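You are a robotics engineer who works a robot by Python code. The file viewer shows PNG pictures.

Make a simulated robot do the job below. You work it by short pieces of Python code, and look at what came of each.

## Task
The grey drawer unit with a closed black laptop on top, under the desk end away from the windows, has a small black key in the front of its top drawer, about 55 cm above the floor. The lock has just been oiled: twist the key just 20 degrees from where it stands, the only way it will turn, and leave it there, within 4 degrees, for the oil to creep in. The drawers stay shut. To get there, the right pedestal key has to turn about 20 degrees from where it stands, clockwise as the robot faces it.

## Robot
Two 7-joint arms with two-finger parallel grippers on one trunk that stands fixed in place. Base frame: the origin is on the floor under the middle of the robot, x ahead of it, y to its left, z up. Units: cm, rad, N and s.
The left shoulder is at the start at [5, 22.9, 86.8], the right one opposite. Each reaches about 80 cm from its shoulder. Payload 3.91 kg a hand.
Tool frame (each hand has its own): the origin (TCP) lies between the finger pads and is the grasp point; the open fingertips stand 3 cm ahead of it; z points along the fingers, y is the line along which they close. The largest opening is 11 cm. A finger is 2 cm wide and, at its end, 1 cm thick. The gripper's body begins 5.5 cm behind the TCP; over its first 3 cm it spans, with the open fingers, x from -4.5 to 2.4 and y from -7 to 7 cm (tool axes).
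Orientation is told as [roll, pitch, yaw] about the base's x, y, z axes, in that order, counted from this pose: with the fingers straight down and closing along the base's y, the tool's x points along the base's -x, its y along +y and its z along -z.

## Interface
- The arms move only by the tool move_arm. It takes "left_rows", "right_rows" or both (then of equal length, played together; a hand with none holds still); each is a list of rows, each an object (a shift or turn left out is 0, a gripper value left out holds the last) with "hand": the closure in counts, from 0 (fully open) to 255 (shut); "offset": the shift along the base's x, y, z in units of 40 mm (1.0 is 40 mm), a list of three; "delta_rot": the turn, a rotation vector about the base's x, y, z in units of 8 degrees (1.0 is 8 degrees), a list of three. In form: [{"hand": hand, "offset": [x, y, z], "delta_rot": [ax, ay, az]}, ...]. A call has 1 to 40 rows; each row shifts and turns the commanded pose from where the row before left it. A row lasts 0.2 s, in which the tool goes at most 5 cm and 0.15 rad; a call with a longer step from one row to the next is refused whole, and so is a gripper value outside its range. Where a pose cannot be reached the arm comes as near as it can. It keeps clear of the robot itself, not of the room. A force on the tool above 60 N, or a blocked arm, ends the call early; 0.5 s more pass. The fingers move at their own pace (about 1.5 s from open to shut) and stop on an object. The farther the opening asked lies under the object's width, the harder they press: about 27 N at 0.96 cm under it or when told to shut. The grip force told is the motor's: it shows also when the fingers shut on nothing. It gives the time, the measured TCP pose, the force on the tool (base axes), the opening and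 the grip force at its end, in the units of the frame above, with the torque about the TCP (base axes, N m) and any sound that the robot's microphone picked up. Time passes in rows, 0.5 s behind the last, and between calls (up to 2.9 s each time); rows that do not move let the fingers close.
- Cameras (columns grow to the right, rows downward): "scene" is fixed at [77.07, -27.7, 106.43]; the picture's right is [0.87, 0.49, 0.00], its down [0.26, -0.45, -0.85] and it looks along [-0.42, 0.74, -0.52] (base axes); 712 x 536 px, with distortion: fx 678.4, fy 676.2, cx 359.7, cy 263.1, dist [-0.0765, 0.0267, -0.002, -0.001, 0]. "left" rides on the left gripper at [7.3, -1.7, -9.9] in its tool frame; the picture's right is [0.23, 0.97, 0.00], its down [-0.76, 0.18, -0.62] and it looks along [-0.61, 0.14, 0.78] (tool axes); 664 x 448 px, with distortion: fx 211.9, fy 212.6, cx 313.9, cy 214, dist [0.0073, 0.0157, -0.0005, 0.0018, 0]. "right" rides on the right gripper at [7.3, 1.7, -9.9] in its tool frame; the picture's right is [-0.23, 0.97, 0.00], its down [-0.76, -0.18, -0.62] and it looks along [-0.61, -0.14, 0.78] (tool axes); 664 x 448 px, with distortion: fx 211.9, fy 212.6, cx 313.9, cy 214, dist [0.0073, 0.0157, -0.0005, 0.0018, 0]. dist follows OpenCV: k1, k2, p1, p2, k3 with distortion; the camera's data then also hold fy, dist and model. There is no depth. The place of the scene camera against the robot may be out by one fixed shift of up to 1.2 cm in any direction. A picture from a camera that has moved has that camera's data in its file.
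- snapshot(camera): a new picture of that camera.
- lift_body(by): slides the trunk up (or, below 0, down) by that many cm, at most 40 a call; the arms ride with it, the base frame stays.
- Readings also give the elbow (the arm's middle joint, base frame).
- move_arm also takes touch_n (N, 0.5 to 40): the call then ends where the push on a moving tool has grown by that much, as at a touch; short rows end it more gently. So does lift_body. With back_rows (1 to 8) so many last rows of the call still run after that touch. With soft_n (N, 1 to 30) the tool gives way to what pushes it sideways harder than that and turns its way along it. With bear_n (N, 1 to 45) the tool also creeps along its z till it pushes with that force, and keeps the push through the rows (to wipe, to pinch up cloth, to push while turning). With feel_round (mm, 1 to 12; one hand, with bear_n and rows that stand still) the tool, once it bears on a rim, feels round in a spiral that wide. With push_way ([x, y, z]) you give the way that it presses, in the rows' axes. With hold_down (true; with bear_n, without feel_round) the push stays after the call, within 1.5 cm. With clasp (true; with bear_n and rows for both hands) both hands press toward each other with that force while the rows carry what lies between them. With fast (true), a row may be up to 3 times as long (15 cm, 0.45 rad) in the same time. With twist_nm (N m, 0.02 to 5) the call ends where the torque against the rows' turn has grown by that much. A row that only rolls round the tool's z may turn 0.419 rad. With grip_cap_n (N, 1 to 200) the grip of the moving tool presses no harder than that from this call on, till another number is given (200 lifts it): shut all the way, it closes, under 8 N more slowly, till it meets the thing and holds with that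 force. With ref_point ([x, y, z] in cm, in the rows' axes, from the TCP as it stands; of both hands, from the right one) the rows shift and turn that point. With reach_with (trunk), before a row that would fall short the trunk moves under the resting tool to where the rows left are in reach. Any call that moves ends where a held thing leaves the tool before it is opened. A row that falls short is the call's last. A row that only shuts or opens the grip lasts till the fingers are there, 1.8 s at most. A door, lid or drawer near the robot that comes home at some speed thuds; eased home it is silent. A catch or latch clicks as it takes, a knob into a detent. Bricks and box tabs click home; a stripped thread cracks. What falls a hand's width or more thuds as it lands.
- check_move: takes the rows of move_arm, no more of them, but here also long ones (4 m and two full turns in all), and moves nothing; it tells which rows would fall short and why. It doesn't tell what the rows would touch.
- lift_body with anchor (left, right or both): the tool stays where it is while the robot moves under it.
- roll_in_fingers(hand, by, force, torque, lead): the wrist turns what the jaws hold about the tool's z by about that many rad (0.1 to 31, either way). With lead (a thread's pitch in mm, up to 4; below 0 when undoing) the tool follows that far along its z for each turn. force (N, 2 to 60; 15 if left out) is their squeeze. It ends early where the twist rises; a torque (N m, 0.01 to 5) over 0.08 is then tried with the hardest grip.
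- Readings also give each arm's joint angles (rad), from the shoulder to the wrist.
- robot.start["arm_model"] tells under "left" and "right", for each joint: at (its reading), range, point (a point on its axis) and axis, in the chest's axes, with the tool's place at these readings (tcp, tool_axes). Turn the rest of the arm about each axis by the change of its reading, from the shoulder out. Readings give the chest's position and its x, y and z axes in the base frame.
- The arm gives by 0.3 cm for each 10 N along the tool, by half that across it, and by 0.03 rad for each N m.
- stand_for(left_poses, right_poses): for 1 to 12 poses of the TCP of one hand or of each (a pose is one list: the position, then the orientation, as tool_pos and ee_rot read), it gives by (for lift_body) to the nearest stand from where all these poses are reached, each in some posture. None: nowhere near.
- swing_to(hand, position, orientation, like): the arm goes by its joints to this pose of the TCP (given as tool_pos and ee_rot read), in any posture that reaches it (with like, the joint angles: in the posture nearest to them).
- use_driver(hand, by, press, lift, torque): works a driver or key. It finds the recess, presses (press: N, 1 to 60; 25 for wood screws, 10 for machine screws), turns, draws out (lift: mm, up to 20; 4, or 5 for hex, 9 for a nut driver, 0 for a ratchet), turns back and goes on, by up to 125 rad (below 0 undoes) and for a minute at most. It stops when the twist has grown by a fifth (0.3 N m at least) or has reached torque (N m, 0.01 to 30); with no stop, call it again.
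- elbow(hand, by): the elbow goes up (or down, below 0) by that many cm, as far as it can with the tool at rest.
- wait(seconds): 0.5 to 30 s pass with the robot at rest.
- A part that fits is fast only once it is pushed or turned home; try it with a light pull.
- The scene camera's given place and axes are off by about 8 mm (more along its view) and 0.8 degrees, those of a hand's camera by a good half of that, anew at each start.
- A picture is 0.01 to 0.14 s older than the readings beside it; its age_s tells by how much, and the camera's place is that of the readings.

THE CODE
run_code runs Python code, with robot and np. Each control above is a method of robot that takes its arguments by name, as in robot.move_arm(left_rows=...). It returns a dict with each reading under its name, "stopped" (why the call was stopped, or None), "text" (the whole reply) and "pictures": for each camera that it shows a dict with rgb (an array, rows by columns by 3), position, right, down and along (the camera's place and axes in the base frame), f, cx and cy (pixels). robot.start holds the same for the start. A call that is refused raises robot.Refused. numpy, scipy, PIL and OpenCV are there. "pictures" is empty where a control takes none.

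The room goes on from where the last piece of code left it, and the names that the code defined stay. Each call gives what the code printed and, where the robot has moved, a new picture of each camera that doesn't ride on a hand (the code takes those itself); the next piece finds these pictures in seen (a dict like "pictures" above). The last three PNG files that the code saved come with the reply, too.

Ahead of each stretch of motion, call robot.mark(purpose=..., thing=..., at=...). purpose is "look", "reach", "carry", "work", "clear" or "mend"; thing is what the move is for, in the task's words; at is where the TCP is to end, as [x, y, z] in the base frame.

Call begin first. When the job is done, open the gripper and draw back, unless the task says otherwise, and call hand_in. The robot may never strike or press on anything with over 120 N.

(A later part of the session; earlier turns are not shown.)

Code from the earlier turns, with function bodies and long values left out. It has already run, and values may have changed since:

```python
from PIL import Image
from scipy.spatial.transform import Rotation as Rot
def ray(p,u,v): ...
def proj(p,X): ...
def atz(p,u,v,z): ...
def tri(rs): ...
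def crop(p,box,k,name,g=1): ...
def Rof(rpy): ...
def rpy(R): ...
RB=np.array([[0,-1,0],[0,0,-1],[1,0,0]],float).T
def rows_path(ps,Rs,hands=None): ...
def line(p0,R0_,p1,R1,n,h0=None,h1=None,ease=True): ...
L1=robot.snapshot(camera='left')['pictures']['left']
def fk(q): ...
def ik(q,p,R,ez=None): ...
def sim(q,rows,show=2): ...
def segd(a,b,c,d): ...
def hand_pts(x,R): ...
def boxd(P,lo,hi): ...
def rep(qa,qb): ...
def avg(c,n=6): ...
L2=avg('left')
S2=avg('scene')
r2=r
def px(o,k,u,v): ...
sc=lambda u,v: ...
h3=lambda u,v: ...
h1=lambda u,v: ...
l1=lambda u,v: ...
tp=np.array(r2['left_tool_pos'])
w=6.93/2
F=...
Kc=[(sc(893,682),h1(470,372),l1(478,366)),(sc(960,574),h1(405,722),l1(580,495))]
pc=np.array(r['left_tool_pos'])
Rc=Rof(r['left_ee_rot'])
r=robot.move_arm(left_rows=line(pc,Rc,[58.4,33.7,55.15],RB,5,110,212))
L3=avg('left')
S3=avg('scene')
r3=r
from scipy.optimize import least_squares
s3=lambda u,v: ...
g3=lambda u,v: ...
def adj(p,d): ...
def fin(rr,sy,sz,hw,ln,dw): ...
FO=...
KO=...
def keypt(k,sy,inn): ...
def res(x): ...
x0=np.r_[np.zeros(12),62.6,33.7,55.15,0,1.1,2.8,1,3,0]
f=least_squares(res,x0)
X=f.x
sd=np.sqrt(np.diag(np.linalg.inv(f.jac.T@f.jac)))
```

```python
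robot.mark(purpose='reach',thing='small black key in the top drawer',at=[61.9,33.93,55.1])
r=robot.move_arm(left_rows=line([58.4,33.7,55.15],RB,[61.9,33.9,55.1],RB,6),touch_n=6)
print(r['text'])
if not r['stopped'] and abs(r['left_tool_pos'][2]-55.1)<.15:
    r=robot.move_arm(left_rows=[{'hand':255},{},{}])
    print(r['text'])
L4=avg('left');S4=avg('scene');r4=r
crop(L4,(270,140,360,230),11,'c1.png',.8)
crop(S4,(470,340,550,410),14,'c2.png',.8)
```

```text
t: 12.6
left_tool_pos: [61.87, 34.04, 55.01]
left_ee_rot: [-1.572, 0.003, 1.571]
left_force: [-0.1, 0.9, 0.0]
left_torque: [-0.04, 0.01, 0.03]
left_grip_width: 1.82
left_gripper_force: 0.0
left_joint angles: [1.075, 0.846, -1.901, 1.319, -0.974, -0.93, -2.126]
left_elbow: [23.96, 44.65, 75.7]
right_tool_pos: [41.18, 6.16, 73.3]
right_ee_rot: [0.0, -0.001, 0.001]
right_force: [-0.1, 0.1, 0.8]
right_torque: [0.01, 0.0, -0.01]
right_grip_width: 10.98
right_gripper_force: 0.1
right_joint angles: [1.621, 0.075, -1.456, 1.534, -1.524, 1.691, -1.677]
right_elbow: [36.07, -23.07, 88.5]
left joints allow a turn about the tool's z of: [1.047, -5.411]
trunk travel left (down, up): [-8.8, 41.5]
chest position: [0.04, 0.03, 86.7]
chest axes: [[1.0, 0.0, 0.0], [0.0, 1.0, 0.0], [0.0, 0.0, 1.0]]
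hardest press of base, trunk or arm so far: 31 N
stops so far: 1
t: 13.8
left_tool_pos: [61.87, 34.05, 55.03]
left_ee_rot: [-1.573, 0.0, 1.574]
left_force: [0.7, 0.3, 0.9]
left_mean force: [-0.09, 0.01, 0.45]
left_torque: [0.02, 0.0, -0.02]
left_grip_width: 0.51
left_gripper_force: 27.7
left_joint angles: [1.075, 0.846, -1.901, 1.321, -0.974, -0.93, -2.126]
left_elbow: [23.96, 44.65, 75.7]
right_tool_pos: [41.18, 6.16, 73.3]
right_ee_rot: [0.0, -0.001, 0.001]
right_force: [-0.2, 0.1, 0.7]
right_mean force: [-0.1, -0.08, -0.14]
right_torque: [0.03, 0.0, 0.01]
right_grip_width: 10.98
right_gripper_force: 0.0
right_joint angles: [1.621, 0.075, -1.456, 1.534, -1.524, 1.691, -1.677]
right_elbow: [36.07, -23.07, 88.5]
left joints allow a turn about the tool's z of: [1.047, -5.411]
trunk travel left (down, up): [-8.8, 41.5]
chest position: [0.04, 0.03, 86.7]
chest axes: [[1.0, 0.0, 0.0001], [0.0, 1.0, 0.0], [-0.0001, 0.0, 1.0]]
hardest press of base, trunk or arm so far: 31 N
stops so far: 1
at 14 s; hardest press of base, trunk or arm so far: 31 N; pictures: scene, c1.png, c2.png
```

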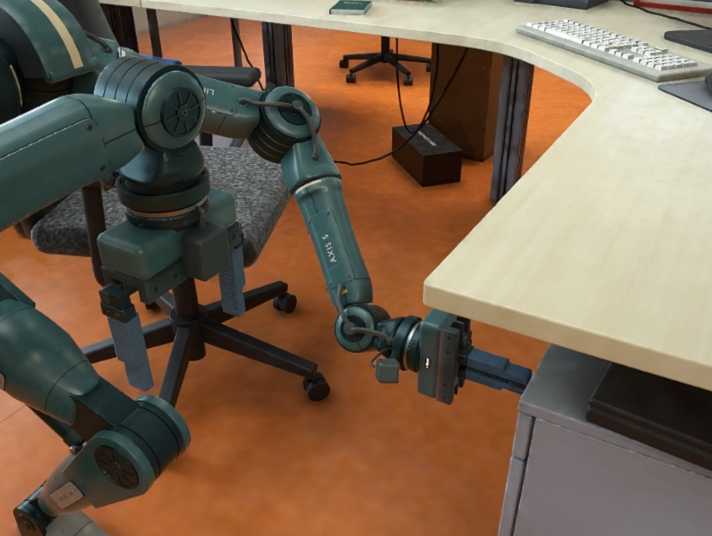

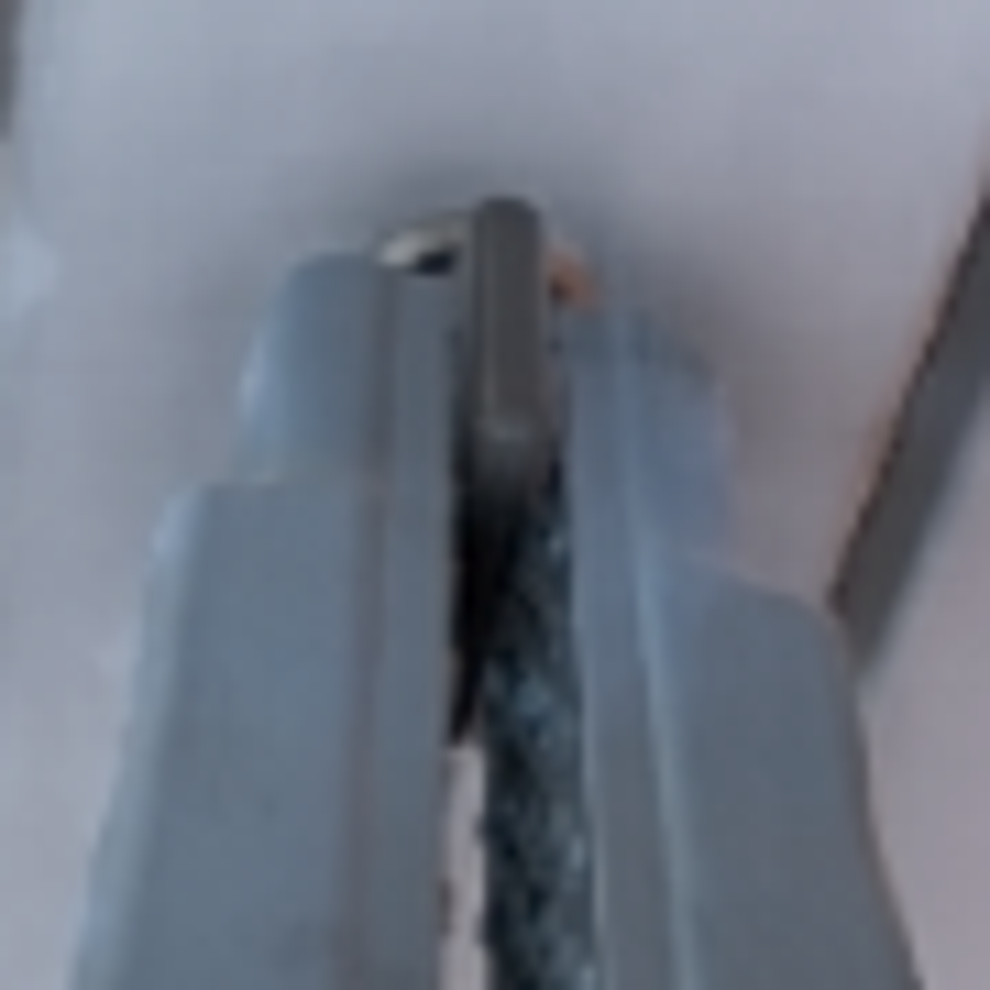

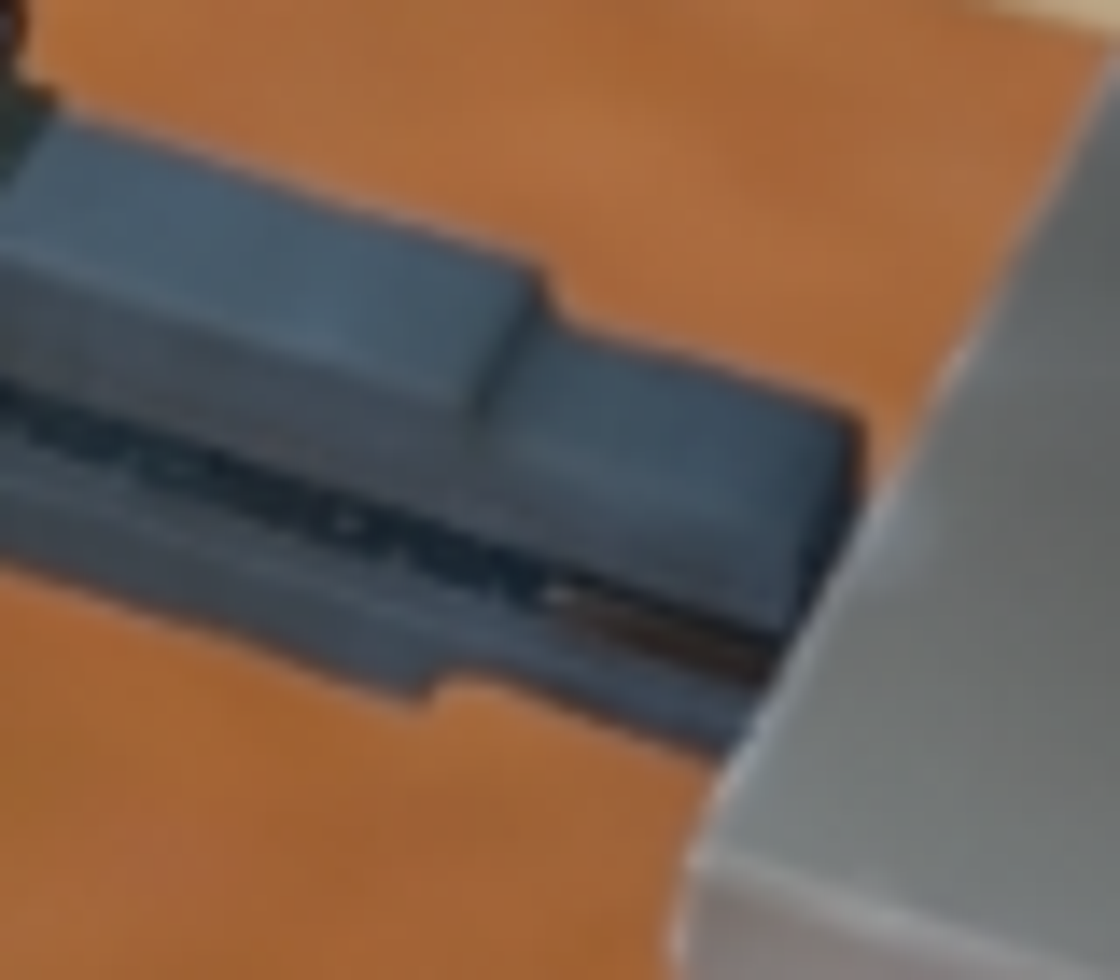

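```python
robot.mark(purpose='work',thing='small black key in the top drawer',at=[61.9,34.0,55.05])
RT=Rot.from_rotvec([np.radians(20.3),0,0]).as_matrix()@RB
r=robot.move_arm(left_rows=line([0,0,0],RB,[0,0,0],RT,7)+[{},{}],twist_nm=0.6)
print(r['text'])
print('turn',np.degrees(Rot.from_matrix(Rof(r['left_ee_rot'])@Rof(r4['left_ee_rot']).T).as_rotvec()))
L5=avg('left');S5=avg('scene');r5=r
crop(L5,(270,140,360,230),11,'c1.png',.8)
crop(S5,(470,340,550,410),14,'c2.png',.8)
```

```text
t: 15.7
left_tool_pos: [61.86, 34.05, 55.05]
left_ee_rot: [-1.57, -0.358, 1.574]
left_force: [0.0, -0.4, -0.4]
left_mean force: [0.29, 0.18, 0.03]
left_torque: [0.01, -0.15, -0.02]
left_grip_width: 0.51
left_gripper_force: 27.0
left_joint angles: [1.115, 0.833, -1.974, 1.316, -0.949, -0.956, -2.459]
left_elbow: [24.63, 44.58, 76.29]
right_tool_pos: [41.18, 6.16, 73.29]
right_ee_rot: [0.0, -0.001, 0.001]
right_force: [0.0, -1.4, -0.2]
right_mean force: [0.36, 0.03, 0.22]
right_torque: [-0.01, 0.01, -0.02]
right_grip_width: 10.98
right_gripper_force: 0.0
right_joint angles: [1.62, 0.075, -1.457, 1.534, -1.527, 1.689, -1.677]
right_elbow: [35.64, -23.31, 88.63]
left joints allow a turn about the tool's z of: [0.698, -5.76]
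trunk travel left (down, up): [-8.8, 41.5]
chest position: [0.09, 0.01, 86.93]
chest axes: [[1.0, 0.0, 0.0], [0.0, 1.0, 0.0], [0.0, 0.0, 1.0]]
hardest press of base, trunk or arm so far: 31 N
stops so far: 1
turn [20.511  0.236  0.031]
at 16 s; hardest press of base, trunk or arm so far: 31 N; pictures: scene, c1.png, c2.png
```

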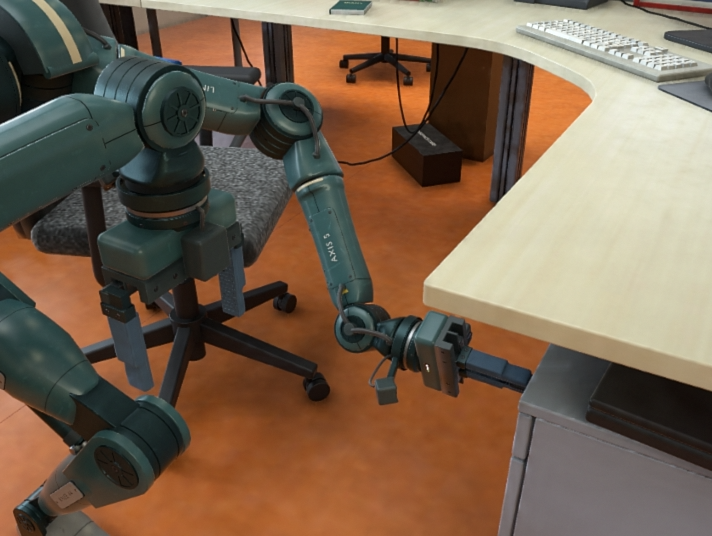

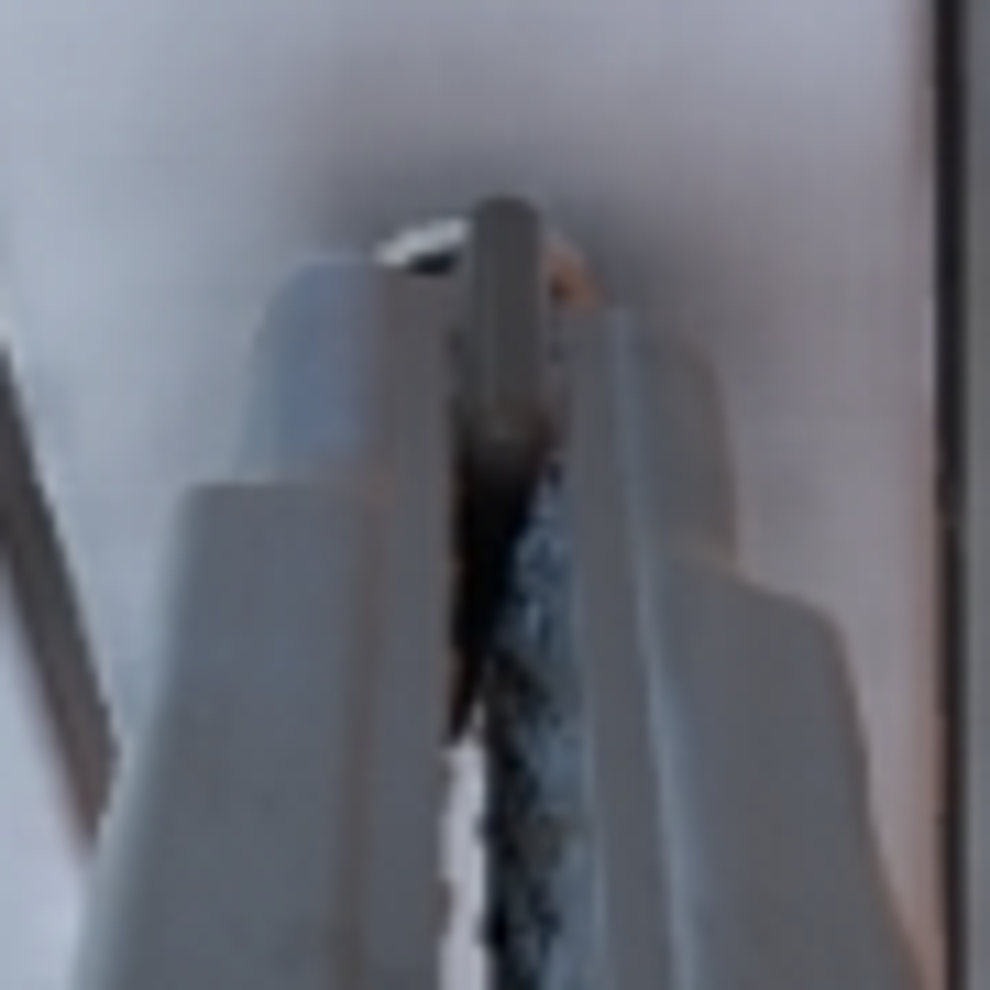

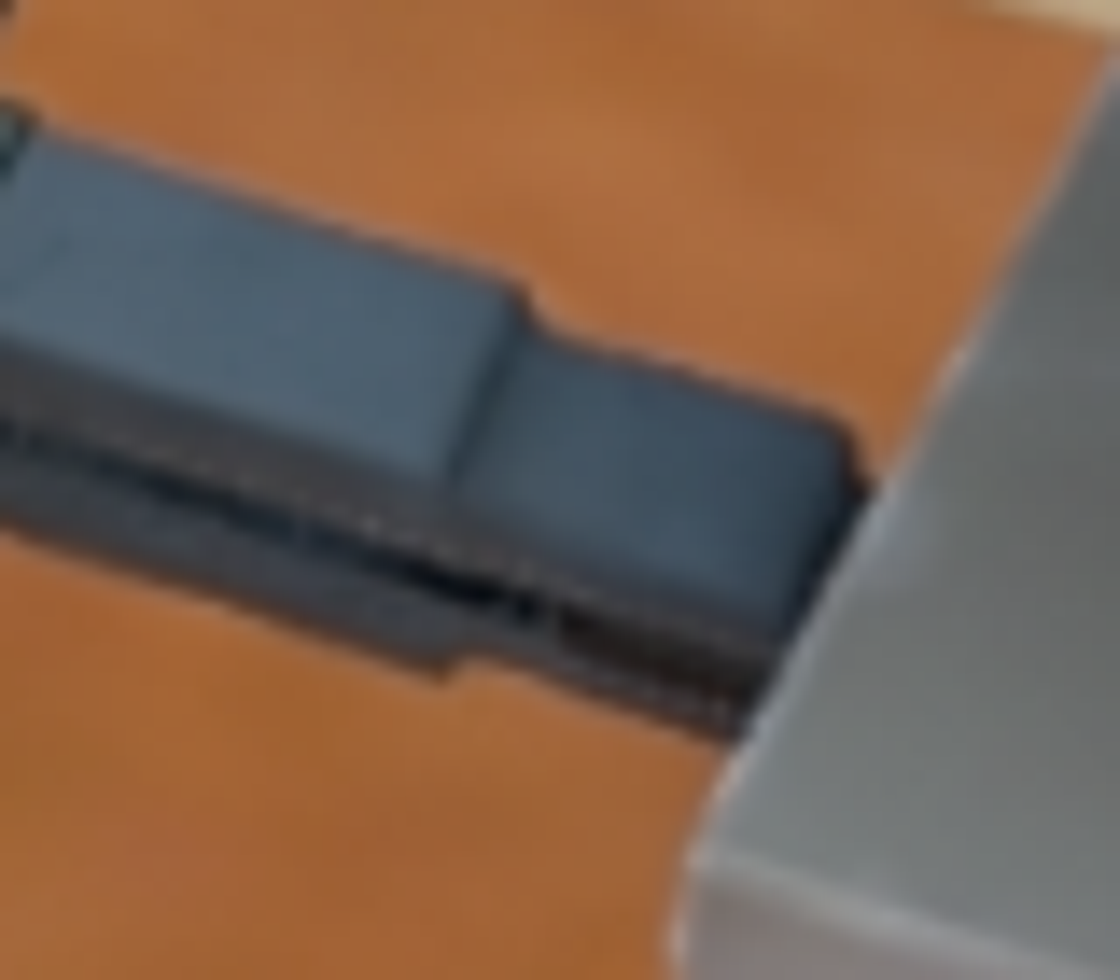

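```python
back=line([61.9,33.9,55.1],RT,[51,33.9,55.1],RT,8,170,0)
qe=sim(np.array(r['left_joint angles']),back,4)
e=fk(qe)[2][3]
assert e[0]>15 and e[2]>73
robot.mark(purpose='clear',thing='small black key in the top drawer',at=[51,33.9,55.1])
r=robot.move_arm(left_rows=[{'hand':190}]+back)
print(r['text'])
L6=avg('left');S6=avg('scene');r6=r
crop(L6,(285,110,345,170),16,'c1.png',.8)
crop(S6,(470,340,550,410),14,'c2.png',.8)
Image.fromarray(L6['rgb']).resize((1328,896),Image.BICUBIC).save('l6.png')
```

```text
4 [56.282 33.982 54.803] q [ 1.089  0.952 -1.999  1.53  -0.968 -1.064 -2.529] elbow [21.745 47.068 76.977]
8 [50.832 33.982 54.803] q [ 1.05   1.054 -2.033  1.703 -1.013 -1.167 -2.575] elbow [19.08  48.934 77.565]
t: 18.3
left_tool_pos: [50.92, 34.07, 55.12]
left_ee_rot: [-1.565, -0.357, 1.569]
left_force: [-0.1, -0.3, 0.1]
left_torque: [-0.03, 0.0, 0.02]
left_grip_width: 10.96
left_gripper_force: 0.0
left_joint angles: [1.063, 1.059, -2.042, 1.709, -1.009, -1.161, -2.574]
left_elbow: [19.32, 49.11, 78.15]
right_tool_pos: [41.18, 6.16, 73.3]
right_ee_rot: [0.0, -0.001, 0.001]
right_force: [-0.3, 0.0, 0.4]
right_torque: [0.02, 0.0, -0.04]
right_grip_width: 10.98
right_gripper_force: 0.0
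right_joint angles: [1.62, 0.075, -1.456, 1.534, -1.525, 1.689, -1.677]
right_elbow: [35.64, -23.31, 88.63]
left joints allow a turn about the tool's z of: [0.524, -5.76]
trunk travel left (down, up): [-8.8, 41.5]
chest position: [-0.04, -0.02, 86.81]
chest axes: [[1.0, 0.0, 0.0], [0.0, 1.0, 0.0], [0.0, 0.0, 1.0]]
hardest press of base, trunk or arm so far: 31 N
stops so far: 1
at 18 s; hardest press of base, trunk or arm so far: 31 N; pictures: scene, c1.png, c2.png, l6.png
```

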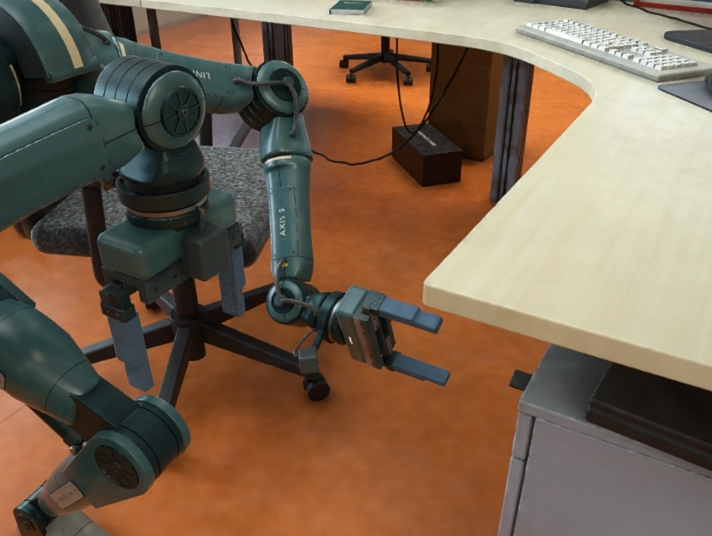

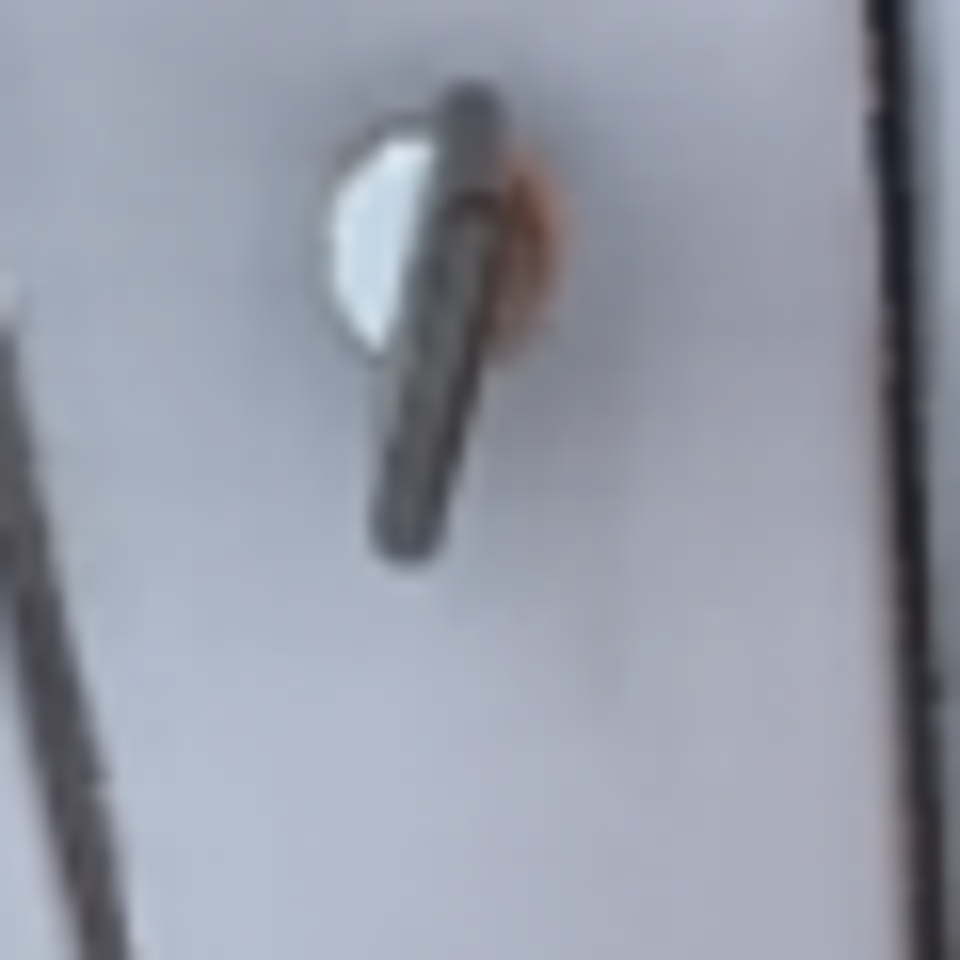

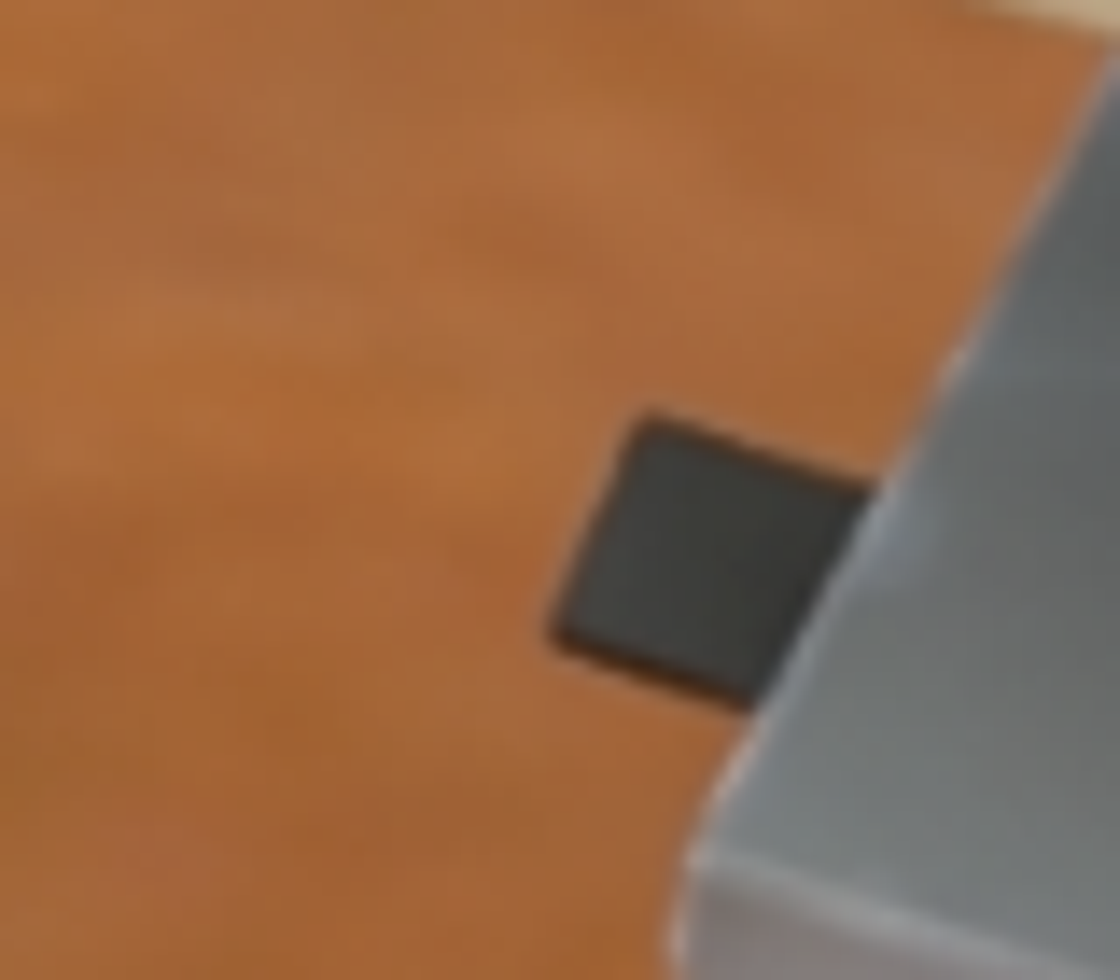

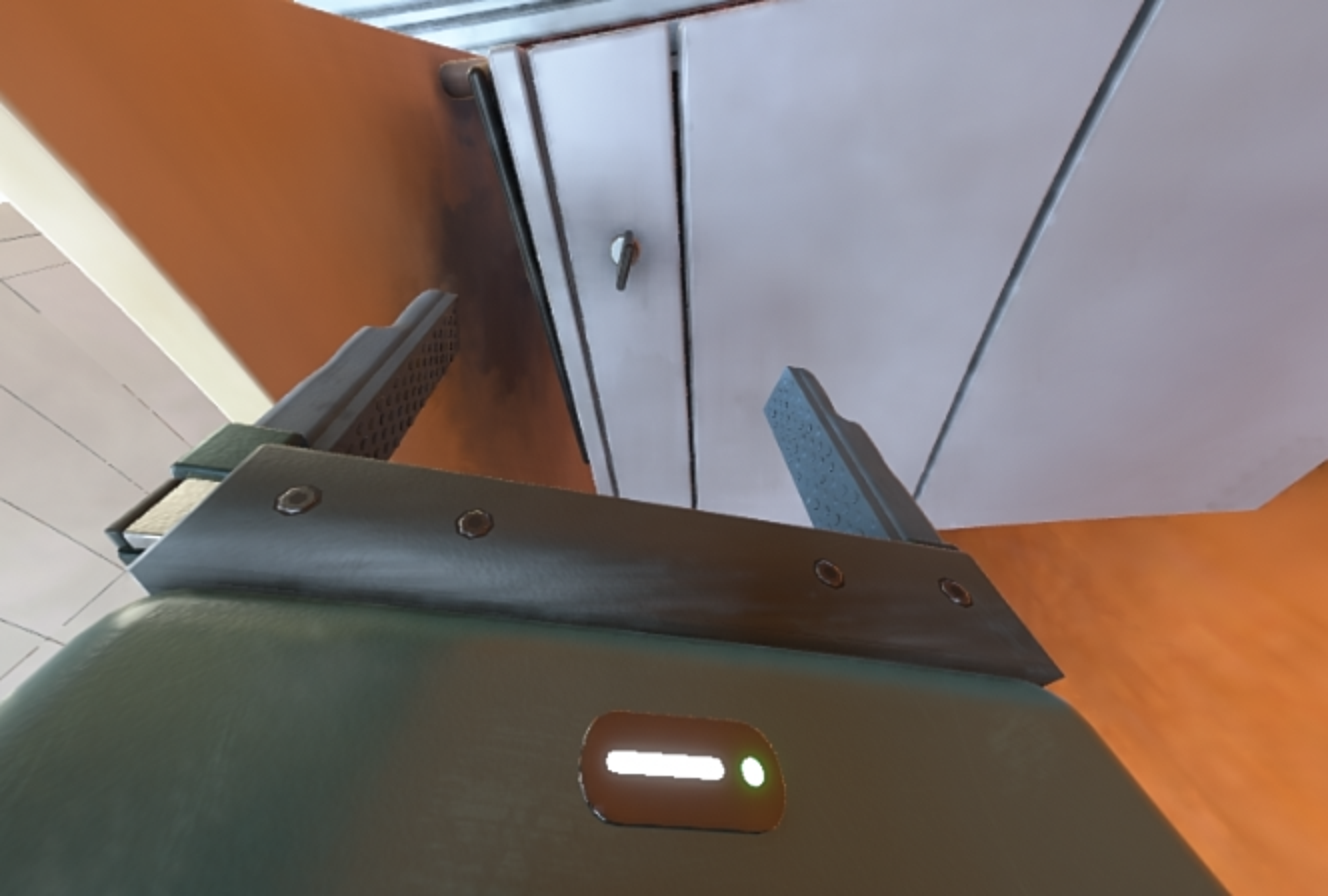

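```python
def ang(p,a,b):
    p=adj(p,X[6:12]);Q=[]
    for uv in (a,b):
        o,d=ray(p,*uv);Q.append(o+d*(X[12]-o[0])/d[0])
    v=Q[1]-Q[0];return np.degrees(np.arctan2(v[2],v[1]))
print('before',ang(L2,h1(470,372),h1(405,722)),ang(L3,g3(641,258),g3(558,615)))
print('after',ang(L6,px((285,110),16,472,205),px((285,110),16,403,566)))
```

```text
before -2.312778973385443 -1.1868925757161228
after 18.661018684178348
at 18 s; hardest press of base, trunk or arm so far: 31 N; pictures: none, as the robot has not moved
```

Request:
hand_in()

```text
Handed in.
```

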